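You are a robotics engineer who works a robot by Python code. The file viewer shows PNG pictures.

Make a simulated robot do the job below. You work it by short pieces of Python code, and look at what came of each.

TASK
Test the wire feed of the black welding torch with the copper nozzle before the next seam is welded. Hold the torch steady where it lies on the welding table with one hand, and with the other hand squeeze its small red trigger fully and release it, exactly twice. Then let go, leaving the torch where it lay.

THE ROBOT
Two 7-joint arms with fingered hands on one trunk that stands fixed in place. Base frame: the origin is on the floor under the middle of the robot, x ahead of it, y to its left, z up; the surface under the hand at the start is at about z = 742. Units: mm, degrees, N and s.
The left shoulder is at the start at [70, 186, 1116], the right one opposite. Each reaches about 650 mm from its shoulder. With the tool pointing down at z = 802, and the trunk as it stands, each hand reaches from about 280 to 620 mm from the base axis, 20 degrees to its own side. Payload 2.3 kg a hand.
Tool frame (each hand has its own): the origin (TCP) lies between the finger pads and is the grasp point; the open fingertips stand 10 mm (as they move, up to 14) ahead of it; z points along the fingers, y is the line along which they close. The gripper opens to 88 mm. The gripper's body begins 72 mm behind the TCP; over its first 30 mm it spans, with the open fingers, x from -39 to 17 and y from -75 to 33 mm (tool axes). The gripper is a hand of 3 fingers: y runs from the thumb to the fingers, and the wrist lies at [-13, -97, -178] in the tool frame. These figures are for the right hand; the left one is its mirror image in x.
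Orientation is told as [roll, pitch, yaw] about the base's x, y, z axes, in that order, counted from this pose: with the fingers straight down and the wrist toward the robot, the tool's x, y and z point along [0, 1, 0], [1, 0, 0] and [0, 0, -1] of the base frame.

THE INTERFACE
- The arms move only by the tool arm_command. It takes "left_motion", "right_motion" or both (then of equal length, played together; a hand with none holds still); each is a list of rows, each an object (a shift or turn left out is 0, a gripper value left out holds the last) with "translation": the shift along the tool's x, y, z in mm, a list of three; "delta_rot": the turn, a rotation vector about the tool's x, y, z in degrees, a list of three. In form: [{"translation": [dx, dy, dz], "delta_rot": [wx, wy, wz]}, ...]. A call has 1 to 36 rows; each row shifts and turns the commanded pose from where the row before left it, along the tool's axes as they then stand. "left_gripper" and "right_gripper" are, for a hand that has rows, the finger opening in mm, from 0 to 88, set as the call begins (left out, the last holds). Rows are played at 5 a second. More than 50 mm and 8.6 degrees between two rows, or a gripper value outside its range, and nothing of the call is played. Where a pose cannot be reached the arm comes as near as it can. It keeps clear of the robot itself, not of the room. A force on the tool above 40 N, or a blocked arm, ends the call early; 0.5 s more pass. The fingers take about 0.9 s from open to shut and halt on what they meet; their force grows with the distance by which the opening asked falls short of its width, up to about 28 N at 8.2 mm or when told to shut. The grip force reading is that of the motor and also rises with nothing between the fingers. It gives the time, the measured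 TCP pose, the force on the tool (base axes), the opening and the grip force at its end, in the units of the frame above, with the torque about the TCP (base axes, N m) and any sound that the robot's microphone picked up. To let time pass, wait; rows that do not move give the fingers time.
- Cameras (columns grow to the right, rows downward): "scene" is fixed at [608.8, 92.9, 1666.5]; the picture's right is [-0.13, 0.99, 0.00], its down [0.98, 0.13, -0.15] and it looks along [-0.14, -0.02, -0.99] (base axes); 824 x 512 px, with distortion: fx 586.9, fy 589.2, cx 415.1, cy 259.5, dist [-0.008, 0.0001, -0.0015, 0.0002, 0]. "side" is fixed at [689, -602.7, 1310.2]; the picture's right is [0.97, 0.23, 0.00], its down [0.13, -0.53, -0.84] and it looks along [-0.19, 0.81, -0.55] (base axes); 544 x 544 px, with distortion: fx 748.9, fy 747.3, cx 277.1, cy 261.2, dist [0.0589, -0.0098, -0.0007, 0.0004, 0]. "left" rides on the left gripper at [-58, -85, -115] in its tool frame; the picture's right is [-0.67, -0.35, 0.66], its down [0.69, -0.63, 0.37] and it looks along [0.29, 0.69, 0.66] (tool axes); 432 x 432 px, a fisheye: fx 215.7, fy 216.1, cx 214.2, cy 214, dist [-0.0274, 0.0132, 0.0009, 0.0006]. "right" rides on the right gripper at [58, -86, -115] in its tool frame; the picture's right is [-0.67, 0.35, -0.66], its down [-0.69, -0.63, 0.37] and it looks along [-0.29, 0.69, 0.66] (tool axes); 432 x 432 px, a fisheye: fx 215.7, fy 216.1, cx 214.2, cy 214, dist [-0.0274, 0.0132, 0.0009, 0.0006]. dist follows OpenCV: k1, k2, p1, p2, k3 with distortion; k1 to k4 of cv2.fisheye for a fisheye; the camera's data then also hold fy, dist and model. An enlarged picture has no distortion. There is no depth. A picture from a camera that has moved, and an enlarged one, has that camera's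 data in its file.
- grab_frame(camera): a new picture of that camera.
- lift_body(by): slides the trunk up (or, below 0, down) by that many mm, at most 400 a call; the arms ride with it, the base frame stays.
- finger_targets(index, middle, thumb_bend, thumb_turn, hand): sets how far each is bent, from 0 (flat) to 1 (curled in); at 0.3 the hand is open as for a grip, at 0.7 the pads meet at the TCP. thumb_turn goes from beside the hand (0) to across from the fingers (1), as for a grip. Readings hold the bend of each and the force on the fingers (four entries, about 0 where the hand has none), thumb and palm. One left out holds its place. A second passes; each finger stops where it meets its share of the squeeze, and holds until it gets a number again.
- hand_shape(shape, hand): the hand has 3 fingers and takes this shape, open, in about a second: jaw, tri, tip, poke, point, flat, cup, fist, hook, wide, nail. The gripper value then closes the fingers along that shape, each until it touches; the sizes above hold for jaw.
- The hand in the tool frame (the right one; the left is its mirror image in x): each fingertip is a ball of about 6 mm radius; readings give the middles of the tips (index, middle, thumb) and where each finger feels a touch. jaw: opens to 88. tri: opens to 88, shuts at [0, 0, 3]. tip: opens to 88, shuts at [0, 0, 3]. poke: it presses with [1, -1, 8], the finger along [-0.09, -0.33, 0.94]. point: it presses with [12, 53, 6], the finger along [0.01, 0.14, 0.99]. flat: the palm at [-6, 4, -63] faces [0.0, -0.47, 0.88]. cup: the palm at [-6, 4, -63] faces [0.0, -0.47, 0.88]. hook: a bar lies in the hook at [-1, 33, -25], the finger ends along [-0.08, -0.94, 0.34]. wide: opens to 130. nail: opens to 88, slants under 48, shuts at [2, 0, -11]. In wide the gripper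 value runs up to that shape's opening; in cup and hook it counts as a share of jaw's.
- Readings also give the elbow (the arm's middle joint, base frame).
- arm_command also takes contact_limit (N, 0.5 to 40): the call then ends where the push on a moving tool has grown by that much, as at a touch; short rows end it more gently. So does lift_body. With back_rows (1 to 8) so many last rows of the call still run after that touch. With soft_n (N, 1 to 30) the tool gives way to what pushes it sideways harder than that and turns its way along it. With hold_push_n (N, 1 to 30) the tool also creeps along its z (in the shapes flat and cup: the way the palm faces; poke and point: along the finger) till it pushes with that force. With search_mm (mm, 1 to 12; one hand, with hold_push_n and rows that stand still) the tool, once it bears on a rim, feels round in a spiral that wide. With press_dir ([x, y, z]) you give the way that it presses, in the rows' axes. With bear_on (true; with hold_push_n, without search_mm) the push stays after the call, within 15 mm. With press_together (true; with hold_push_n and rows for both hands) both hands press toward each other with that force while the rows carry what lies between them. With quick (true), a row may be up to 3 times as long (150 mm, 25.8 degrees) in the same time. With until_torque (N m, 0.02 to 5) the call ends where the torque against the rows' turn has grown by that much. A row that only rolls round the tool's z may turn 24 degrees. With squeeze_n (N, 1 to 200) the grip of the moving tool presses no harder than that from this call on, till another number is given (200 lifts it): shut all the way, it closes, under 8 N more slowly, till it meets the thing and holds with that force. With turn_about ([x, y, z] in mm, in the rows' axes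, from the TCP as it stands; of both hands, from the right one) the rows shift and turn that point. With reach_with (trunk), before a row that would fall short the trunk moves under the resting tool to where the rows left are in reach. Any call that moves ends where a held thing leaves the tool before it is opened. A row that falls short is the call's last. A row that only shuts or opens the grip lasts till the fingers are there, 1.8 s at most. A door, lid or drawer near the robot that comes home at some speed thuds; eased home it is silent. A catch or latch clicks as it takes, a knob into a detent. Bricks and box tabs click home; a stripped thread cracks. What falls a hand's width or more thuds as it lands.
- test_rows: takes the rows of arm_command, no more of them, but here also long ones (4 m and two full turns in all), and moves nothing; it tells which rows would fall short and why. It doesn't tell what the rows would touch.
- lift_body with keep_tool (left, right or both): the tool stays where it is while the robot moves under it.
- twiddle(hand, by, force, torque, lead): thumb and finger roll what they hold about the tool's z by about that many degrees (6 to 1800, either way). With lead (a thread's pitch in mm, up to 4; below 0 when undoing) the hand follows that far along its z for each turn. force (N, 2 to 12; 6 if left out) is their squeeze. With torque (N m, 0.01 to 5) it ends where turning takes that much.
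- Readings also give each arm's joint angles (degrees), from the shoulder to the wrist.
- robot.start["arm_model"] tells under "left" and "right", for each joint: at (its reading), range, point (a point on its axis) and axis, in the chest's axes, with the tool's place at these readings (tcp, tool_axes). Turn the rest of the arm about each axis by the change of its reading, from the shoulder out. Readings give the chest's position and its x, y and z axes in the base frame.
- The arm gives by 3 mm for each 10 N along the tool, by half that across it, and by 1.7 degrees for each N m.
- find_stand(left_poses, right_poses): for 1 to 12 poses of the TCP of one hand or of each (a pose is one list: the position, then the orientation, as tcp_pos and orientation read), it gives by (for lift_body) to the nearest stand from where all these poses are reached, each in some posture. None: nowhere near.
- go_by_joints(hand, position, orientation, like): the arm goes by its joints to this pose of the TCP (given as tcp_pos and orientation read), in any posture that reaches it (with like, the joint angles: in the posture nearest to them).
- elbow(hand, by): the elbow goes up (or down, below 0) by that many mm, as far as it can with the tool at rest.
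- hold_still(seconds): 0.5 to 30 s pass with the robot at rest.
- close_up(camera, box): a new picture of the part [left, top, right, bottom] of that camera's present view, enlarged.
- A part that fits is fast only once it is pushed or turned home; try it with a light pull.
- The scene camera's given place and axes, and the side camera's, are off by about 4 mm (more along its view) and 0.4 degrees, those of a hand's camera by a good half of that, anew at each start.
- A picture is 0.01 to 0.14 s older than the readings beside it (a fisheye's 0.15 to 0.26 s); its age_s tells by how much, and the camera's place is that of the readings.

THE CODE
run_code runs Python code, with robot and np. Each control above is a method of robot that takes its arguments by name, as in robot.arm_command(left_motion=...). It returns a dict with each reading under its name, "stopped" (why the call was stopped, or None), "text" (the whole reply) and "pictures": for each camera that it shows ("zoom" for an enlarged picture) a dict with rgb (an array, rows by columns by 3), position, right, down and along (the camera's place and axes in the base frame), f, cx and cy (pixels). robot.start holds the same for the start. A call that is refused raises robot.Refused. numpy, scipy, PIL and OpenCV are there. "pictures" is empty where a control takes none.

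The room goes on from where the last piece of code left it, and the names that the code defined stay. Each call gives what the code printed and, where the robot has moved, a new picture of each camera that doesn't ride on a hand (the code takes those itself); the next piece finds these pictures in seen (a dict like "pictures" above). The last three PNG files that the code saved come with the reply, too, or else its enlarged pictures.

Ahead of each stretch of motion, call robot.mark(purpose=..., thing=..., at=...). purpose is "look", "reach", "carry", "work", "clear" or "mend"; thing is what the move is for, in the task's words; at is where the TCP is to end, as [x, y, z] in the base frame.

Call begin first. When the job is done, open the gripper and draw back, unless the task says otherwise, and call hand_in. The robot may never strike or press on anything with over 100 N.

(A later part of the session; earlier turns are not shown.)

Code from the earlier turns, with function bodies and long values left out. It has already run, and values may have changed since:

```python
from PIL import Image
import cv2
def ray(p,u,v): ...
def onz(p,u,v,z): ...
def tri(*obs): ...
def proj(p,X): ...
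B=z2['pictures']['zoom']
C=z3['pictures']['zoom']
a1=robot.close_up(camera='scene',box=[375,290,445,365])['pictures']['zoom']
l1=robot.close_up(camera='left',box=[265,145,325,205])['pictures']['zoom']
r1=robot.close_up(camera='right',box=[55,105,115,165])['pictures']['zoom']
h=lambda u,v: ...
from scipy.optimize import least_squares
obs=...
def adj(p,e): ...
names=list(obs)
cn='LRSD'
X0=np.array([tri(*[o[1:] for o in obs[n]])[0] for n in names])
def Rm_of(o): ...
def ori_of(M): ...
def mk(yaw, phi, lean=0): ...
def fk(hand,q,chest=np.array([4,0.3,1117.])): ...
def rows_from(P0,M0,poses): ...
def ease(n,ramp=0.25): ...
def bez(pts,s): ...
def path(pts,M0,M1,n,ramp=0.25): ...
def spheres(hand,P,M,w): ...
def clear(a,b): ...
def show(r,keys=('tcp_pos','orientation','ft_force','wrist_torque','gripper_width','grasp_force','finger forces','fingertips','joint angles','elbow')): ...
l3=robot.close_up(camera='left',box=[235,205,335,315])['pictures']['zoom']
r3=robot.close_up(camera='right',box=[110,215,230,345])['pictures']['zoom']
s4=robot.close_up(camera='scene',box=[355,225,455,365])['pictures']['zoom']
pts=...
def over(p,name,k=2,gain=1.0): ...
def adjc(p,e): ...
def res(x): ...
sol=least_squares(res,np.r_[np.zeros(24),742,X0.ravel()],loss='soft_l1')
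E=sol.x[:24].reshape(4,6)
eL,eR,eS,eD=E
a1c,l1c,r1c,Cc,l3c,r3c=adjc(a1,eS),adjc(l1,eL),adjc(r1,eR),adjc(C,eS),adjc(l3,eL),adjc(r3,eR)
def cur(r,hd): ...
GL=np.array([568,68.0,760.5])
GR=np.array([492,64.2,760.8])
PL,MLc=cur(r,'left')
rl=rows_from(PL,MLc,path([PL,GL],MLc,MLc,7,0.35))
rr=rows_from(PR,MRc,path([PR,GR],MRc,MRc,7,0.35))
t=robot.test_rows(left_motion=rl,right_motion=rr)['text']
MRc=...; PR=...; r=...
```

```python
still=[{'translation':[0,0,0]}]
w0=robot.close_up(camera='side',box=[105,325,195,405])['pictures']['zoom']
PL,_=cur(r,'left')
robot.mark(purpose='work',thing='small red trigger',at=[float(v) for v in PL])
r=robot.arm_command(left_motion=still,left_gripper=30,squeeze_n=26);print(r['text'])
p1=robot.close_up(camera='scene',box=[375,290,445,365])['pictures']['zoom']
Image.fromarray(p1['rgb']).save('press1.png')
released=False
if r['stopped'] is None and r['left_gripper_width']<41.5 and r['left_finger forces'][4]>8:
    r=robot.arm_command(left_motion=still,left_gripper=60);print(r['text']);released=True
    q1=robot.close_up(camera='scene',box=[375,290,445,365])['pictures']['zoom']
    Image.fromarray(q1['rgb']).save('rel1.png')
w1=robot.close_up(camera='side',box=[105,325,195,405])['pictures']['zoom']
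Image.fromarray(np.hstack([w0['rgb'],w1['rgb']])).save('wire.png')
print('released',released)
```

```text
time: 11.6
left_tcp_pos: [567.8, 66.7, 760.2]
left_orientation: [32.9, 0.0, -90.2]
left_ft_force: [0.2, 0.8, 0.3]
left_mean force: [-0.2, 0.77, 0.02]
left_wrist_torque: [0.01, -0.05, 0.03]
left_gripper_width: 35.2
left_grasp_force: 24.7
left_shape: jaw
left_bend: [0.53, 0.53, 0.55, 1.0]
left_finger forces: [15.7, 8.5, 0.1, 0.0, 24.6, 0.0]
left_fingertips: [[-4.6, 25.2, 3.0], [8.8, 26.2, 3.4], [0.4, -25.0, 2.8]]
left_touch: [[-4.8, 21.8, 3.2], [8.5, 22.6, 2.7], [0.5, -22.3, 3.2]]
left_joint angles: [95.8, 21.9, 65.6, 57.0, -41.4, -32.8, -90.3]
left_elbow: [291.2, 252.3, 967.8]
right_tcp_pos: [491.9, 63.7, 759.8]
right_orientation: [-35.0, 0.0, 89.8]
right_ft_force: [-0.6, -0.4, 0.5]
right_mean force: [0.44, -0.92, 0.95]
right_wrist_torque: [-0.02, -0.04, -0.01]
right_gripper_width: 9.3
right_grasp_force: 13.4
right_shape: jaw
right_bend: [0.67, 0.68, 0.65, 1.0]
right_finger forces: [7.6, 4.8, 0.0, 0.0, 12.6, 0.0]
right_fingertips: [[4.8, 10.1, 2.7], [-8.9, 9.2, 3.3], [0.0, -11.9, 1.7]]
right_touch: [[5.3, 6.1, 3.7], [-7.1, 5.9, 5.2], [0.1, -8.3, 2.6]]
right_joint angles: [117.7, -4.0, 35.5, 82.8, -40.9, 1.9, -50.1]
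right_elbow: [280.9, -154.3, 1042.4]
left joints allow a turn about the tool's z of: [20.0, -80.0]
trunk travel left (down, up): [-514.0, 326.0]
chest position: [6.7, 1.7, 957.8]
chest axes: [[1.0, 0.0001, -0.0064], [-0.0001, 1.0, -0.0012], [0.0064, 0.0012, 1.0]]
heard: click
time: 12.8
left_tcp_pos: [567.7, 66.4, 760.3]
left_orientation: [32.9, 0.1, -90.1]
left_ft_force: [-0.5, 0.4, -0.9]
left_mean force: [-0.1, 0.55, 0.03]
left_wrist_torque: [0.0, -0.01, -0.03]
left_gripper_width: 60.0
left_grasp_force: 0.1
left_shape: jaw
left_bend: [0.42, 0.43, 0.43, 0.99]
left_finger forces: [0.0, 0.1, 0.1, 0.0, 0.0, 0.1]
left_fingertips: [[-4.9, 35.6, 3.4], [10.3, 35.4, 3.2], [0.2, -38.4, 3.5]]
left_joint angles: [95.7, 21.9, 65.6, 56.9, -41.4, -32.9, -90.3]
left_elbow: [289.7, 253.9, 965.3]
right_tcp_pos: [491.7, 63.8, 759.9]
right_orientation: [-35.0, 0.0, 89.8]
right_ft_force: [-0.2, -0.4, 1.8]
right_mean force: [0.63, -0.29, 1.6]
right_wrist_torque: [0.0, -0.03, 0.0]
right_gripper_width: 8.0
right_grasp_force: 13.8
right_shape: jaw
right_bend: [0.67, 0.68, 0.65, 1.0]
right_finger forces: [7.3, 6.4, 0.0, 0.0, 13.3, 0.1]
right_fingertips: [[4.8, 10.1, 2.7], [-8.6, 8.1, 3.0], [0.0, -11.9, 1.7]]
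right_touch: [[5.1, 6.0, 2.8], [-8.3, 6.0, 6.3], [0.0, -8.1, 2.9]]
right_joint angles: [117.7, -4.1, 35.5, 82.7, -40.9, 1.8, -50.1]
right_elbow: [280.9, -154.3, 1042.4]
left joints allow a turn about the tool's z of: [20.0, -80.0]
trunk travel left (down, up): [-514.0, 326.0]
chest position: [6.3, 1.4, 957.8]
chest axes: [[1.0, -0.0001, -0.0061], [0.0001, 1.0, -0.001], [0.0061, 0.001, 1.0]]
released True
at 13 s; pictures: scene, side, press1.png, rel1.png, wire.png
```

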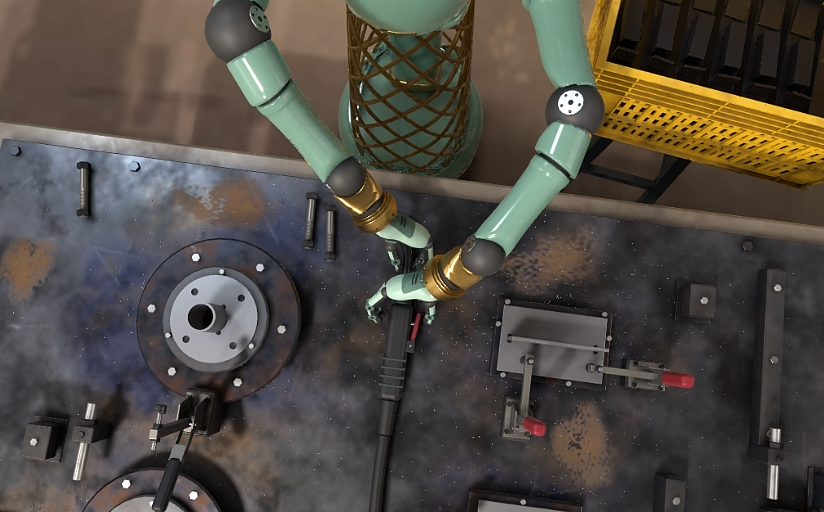

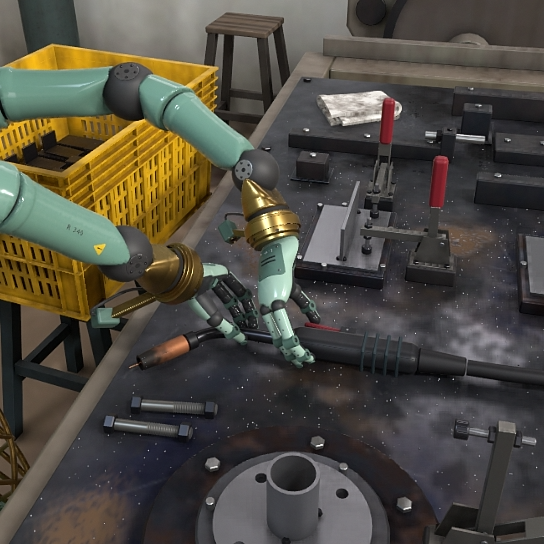

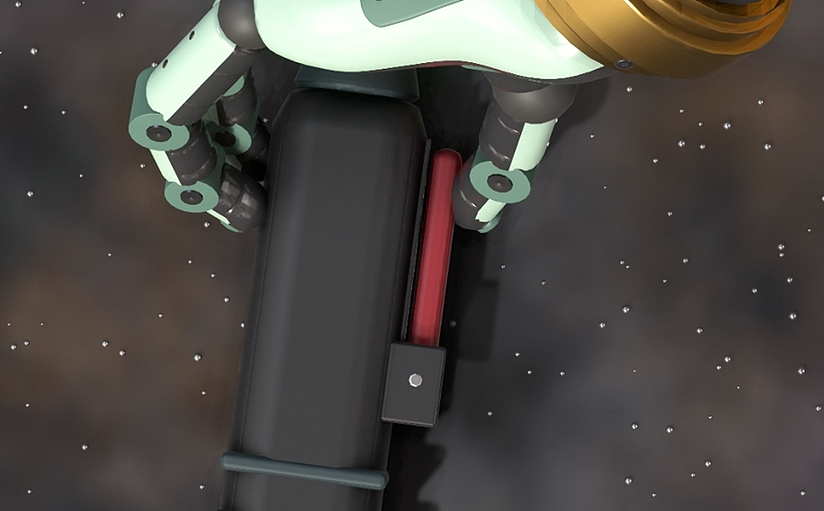

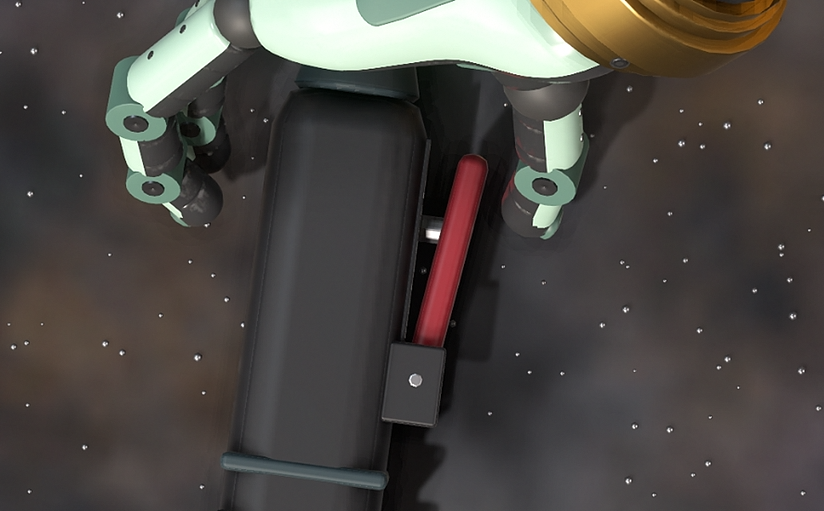

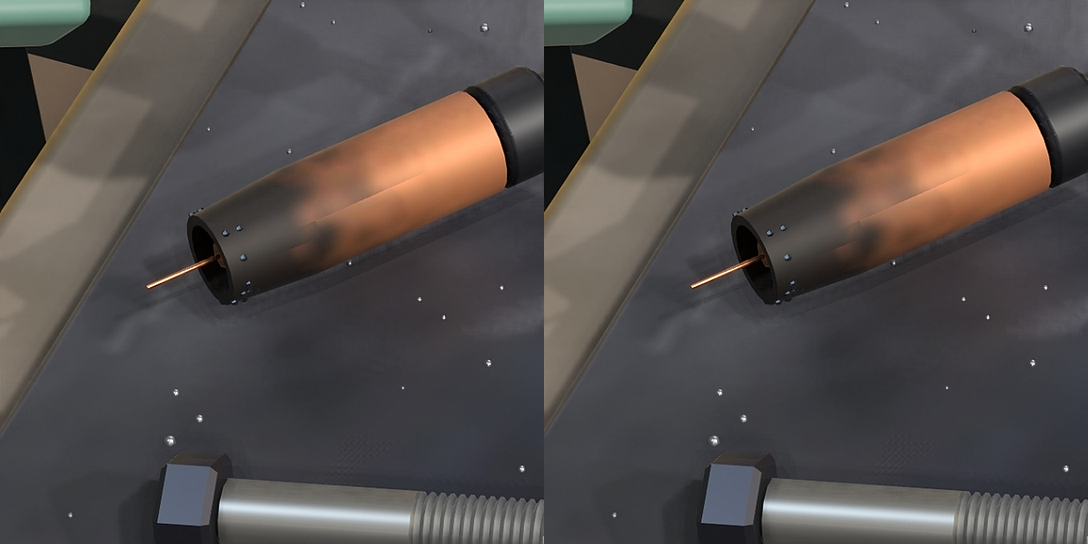

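```python
robot.mark(purpose='work',thing='small red trigger',at=[float(v) for v in PL])
r=robot.arm_command(left_motion=still,left_gripper=30,squeeze_n=26);show(r);print([l for l in r['text'].splitlines() if 'heard' in l])
p2=robot.close_up(camera='scene',box=[375,290,445,365])['pictures']['zoom']
Image.fromarray(p2['rgb']).save('press2.png')
released=False
if r['stopped'] is None and r['left_gripper_width']<38 and r['left_finger forces'][4]>15:
    r=robot.arm_command(left_motion=still,left_gripper=66);show(r);print([l for l in r['text'].splitlines() if 'heard' in l]);released=True
    q2=robot.close_up(camera='scene',box=[375,290,445,365])['pictures']['zoom']
    Image.fromarray(q2['rgb']).save('rel2.png')
print('released',released)
```

```text
t 14.1 stopped None
left {'tcp_pos': [567.5, 66.5, 760.1], 'orientation': [32.9, 0.1, -90.1], 'ft_force': [-1.2, 0.1, 0.1], 'wrist_torque': [0.06, -0.02, 0.01], 'gripper_width': 34.8, 'grasp_force': 22.3, 'finger forces': [15.4, 8.6, 0.1, 0.1, 24.4, 0.0], 'fingertips': [[-3.8, 25.0, 2.6], [10.2, 24.6, 2.9], [-0.3, -24.7, 3.7]], 'joint angles': [95.8, 21.9, 65.5, 57.1, -41.4, -32.8, -90.2], 'elbow': [290.5, 249.8, 970.8]}
right {'tcp_pos': [491.8, 63.8, 759.7], 'orientation': [-35.0, 0.0, 89.8], 'ft_force': [0.8, -0.3, 1.1], 'wrist_torque': [-0.01, -0.04, 0.04], 'gripper_width': 9.1, 'grasp_force': 14.4, 'finger forces': [7.6, 5.6, 0.0, 0.1, 13.1, 0.0], 'fingertips': [[4.8, 10.1, 2.7], [-9.4, 8.3, 3.6], [0.0, -11.9, 1.7]], 'joint angles': [117.7, -4.0, 35.6, 82.8, -41.0, 1.8, -50.1], 'elbow': [282.0, -157.8, 1044.7]}
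['heard: click']
t 15.6 stopped None
left {'tcp_pos': [567.8, 66.5, 760.2], 'orientation': [33.0, 0.0, -90.2], 'ft_force': [0.4, -0.6, -0.1], 'wrist_torque': [-0.02, -0.02, -0.01], 'gripper_width': 68.0, 'grasp_force': 0.1, 'finger forces': [0.0, 0.0, 0.0, 0.0, 0.1, 0.1], 'fingertips': [[-5.0, 39.1, 2.7], [9.3, 38.4, 4.5], [-0.1, -40.7, 2.3]], 'joint angles': [95.8, 22.0, 65.6, 57.0, -41.4, -32.8, -90.3], 'elbow': [290.5, 249.8, 970.8]}
right {'tcp_pos': [491.8, 63.8, 759.7], 'orientation': [-35.0, 0.0, 89.8], 'ft_force': [1.7, 0.4, 1.4], 'wrist_torque': [-0.02, -0.01, 0.03], 'gripper_width': 9.1, 'grasp_force': 14.1, 'finger forces': [7.6, 5.6, 0.1, 0.0, 13.3, 0.0], 'fingertips': [[4.8, 10.1, 2.7], [-9.4, 8.3, 3.6], [0.0, -11.9, 1.7]], 'joint angles': [117.7, -4.1, 35.6, 82.7, -40.9, 1.8, -50.1], 'elbow': [282.4, -155.9, 1044.1]}
[]
released True
at 16 s; pictures: scene, side, press2.png, rel2.png
```

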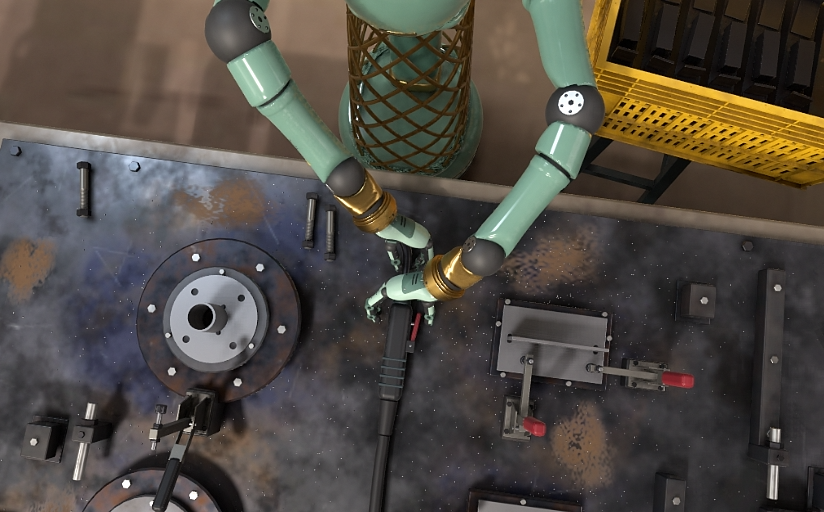

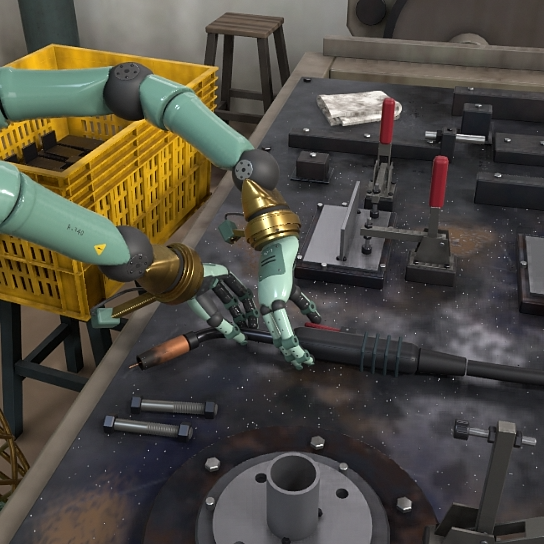

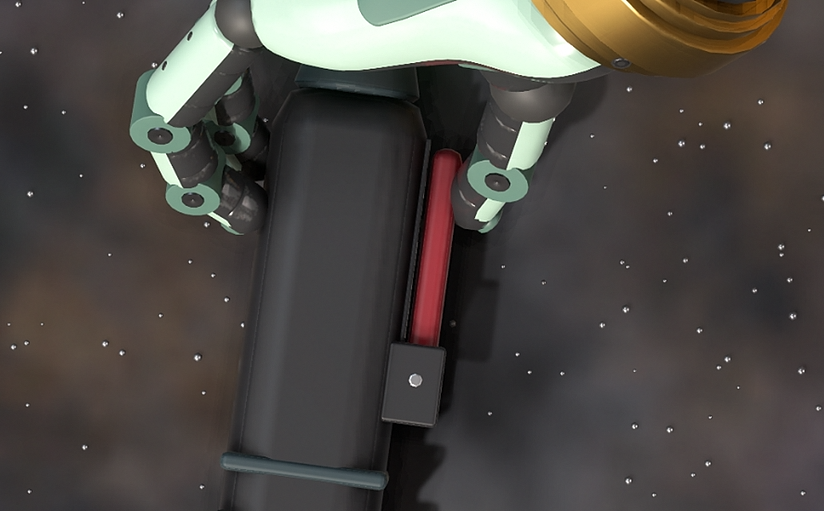

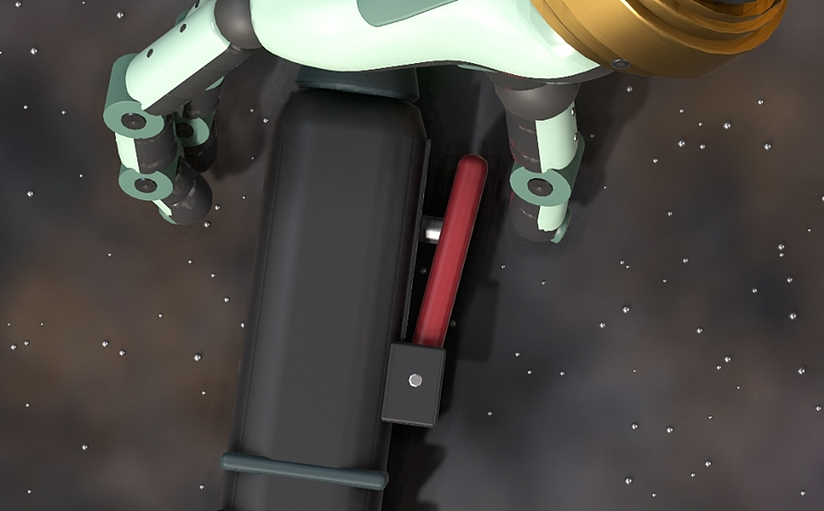

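```python
PL,MLc=cur(r,'left');PR,MRc=cur(r,'right')
EL=PL+[-45,70,135];ER=PR+[-55,-70,130]
pl_=[(PL,MLc)]*3+path([PL,PL+[-20,0,55],PL+[-35,10,100],EL],MLc,MLc,9,0.3)
pr_=[(PR,MRc)]*3+path([PR,PR+[-25,0,50],PR+[-42,-10,95],ER],MRc,MRc,9,0.3)
cl=[round(clear(spheres('left',*a,68),spheres('right',*b,44))) for a,b in zip(pl_,pr_)];print(cl)
rl,rr=rows_from(PL,MLc,pl_),rows_from(PR,MRc,pr_)
t=robot.test_rows(left_motion=rl,right_motion=rr)['text'];print(t)
if t.startswith('every row') and min(cl)>12:
    robot.mark(purpose='clear',thing='black welding torch',at=[float(v) for v in ER])
    r=robot.arm_command(left_motion=rl,right_motion=rr,right_gripper=44);show(r);print([l for l in r['text'].splitlines() if 'heard' in l])
    f1=robot.close_up(camera='scene',box=[300,180,500,440])['pictures']['zoom']
    Image.fromarray(np.hstack([C['rgb'][:,200:620],f1['rgb'][:,200:620]])).save('before_after.png')
    w2=robot.close_up(camera='side',box=[105,325,195,405])['pictures']['zoom']
    f2=robot.close_up(camera='side',box=[260,290,440,400])['pictures']['zoom']
    Image.fromarray(np.vstack([np.hstack([w0['rgb'],w2['rgb']]),np.hstack([B['rgb'],f2['rgb']])])).save('side_before_after.png')
```

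```text
[21, 21, 21, 22, 23, 26, 30, 30, 34, 46, 63, 71]
every row is in reach
left fingertips at the last pose, as now bent (base frame): [[520.0, 99.0, 891.0], [532.0, 99.0, 898.0], [524.0, 178.0, 894.0]]
right fingertips at the last pose, as now bent (base frame): [[434.0, 5.0, 885.0], [446.0, 4.0, 893.0], [438.0, -17.0, 889.0]]
t 19.5 stopped None
left {'tcp_pos': [522.3, 136.7, 897.2], 'orientation': [33.0, 0.0, -90.2], 'ft_force': [-0.2, 0.5, 0.0], 'wrist_torque': [0.01, 0.0, -0.04], 'gripper_width': 67.1, 'grasp_force': 0.1, 'finger forces': [0.0, 0.1, 0.0, 0.1, 0.0, 0.0], 'fingertips': [[-5.0, 39.1, 2.7], [9.3, 38.4, 4.5], [-0.1, -40.7, 2.3]], 'joint angles': [121.8, 39.9, 61.4, 75.2, -40.1, -47.4, -82.3], 'elbow': [236.3, 317.6, 1045.6]}
right {'tcp_pos': [436.5, -4.6, 891.2], 'orientation': [-35.0, 0.0, 89.8], 'ft_force': [-0.3, 0.5, 0.1], 'wrist_torque': [-0.02, -0.04, -0.01], 'gripper_width': 43.2, 'grasp_force': 0.1, 'finger forces': [0.0, 0.1, 0.0, 0.0, 0.1, 0.0], 'fingertips': [[5.3, 28.1, 2.5], [-9.5, 28.4, 3.0], [-0.5, -29.4, 3.1]], 'joint angles': [145.2, 20.2, 42.6, 108.3, -44.4, -13.4, -46.7], 'elbow': [209.9, -249.8, 1127.7]}
[]
at 20 s; pictures: scene, side, before_after.png, side_before_after.png
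```

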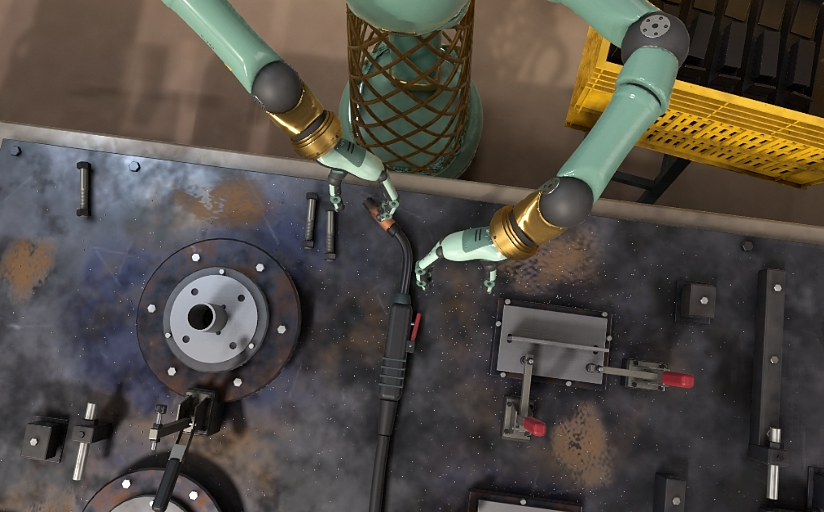

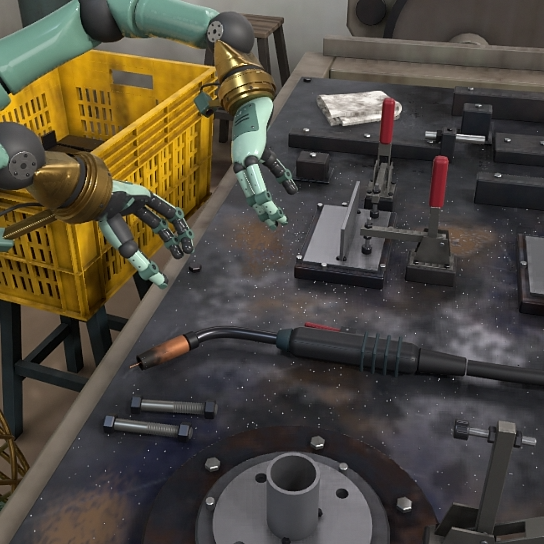

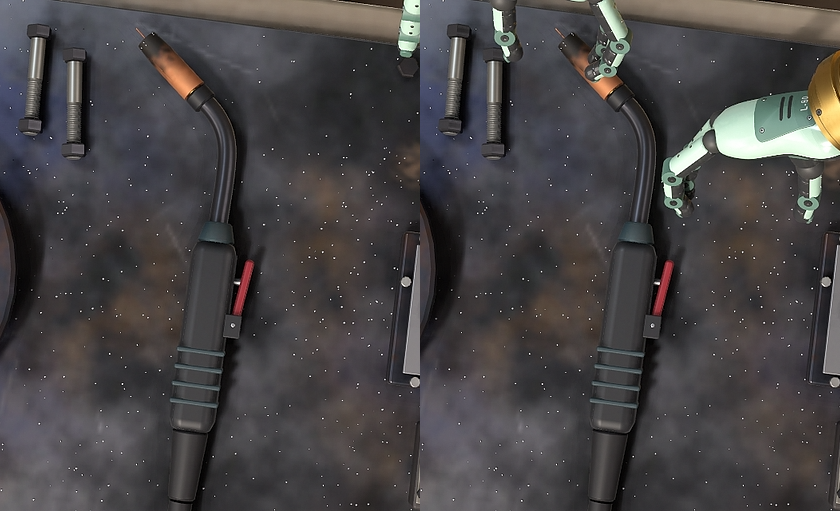

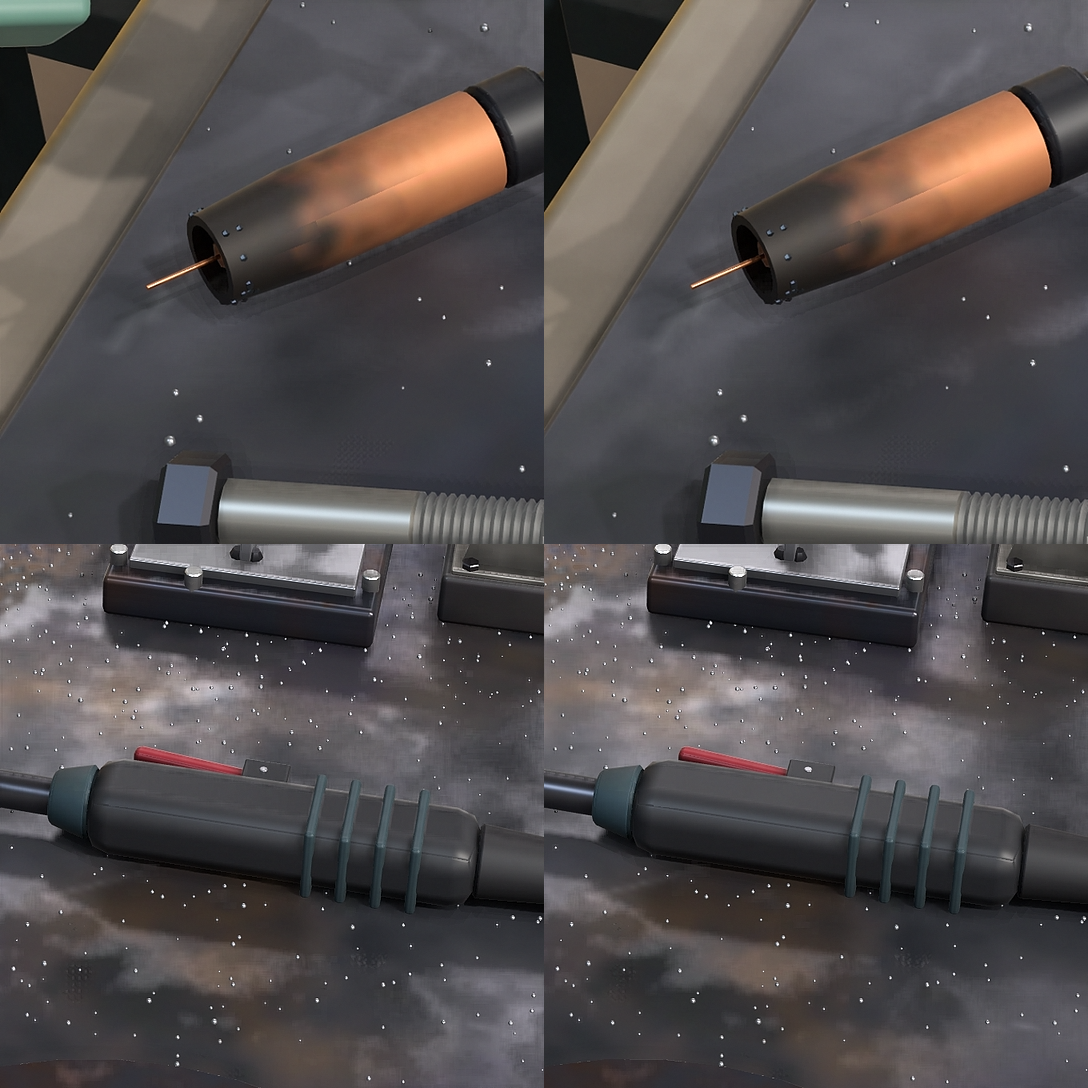

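Request:
hand_in()

```text
Handed in.
```

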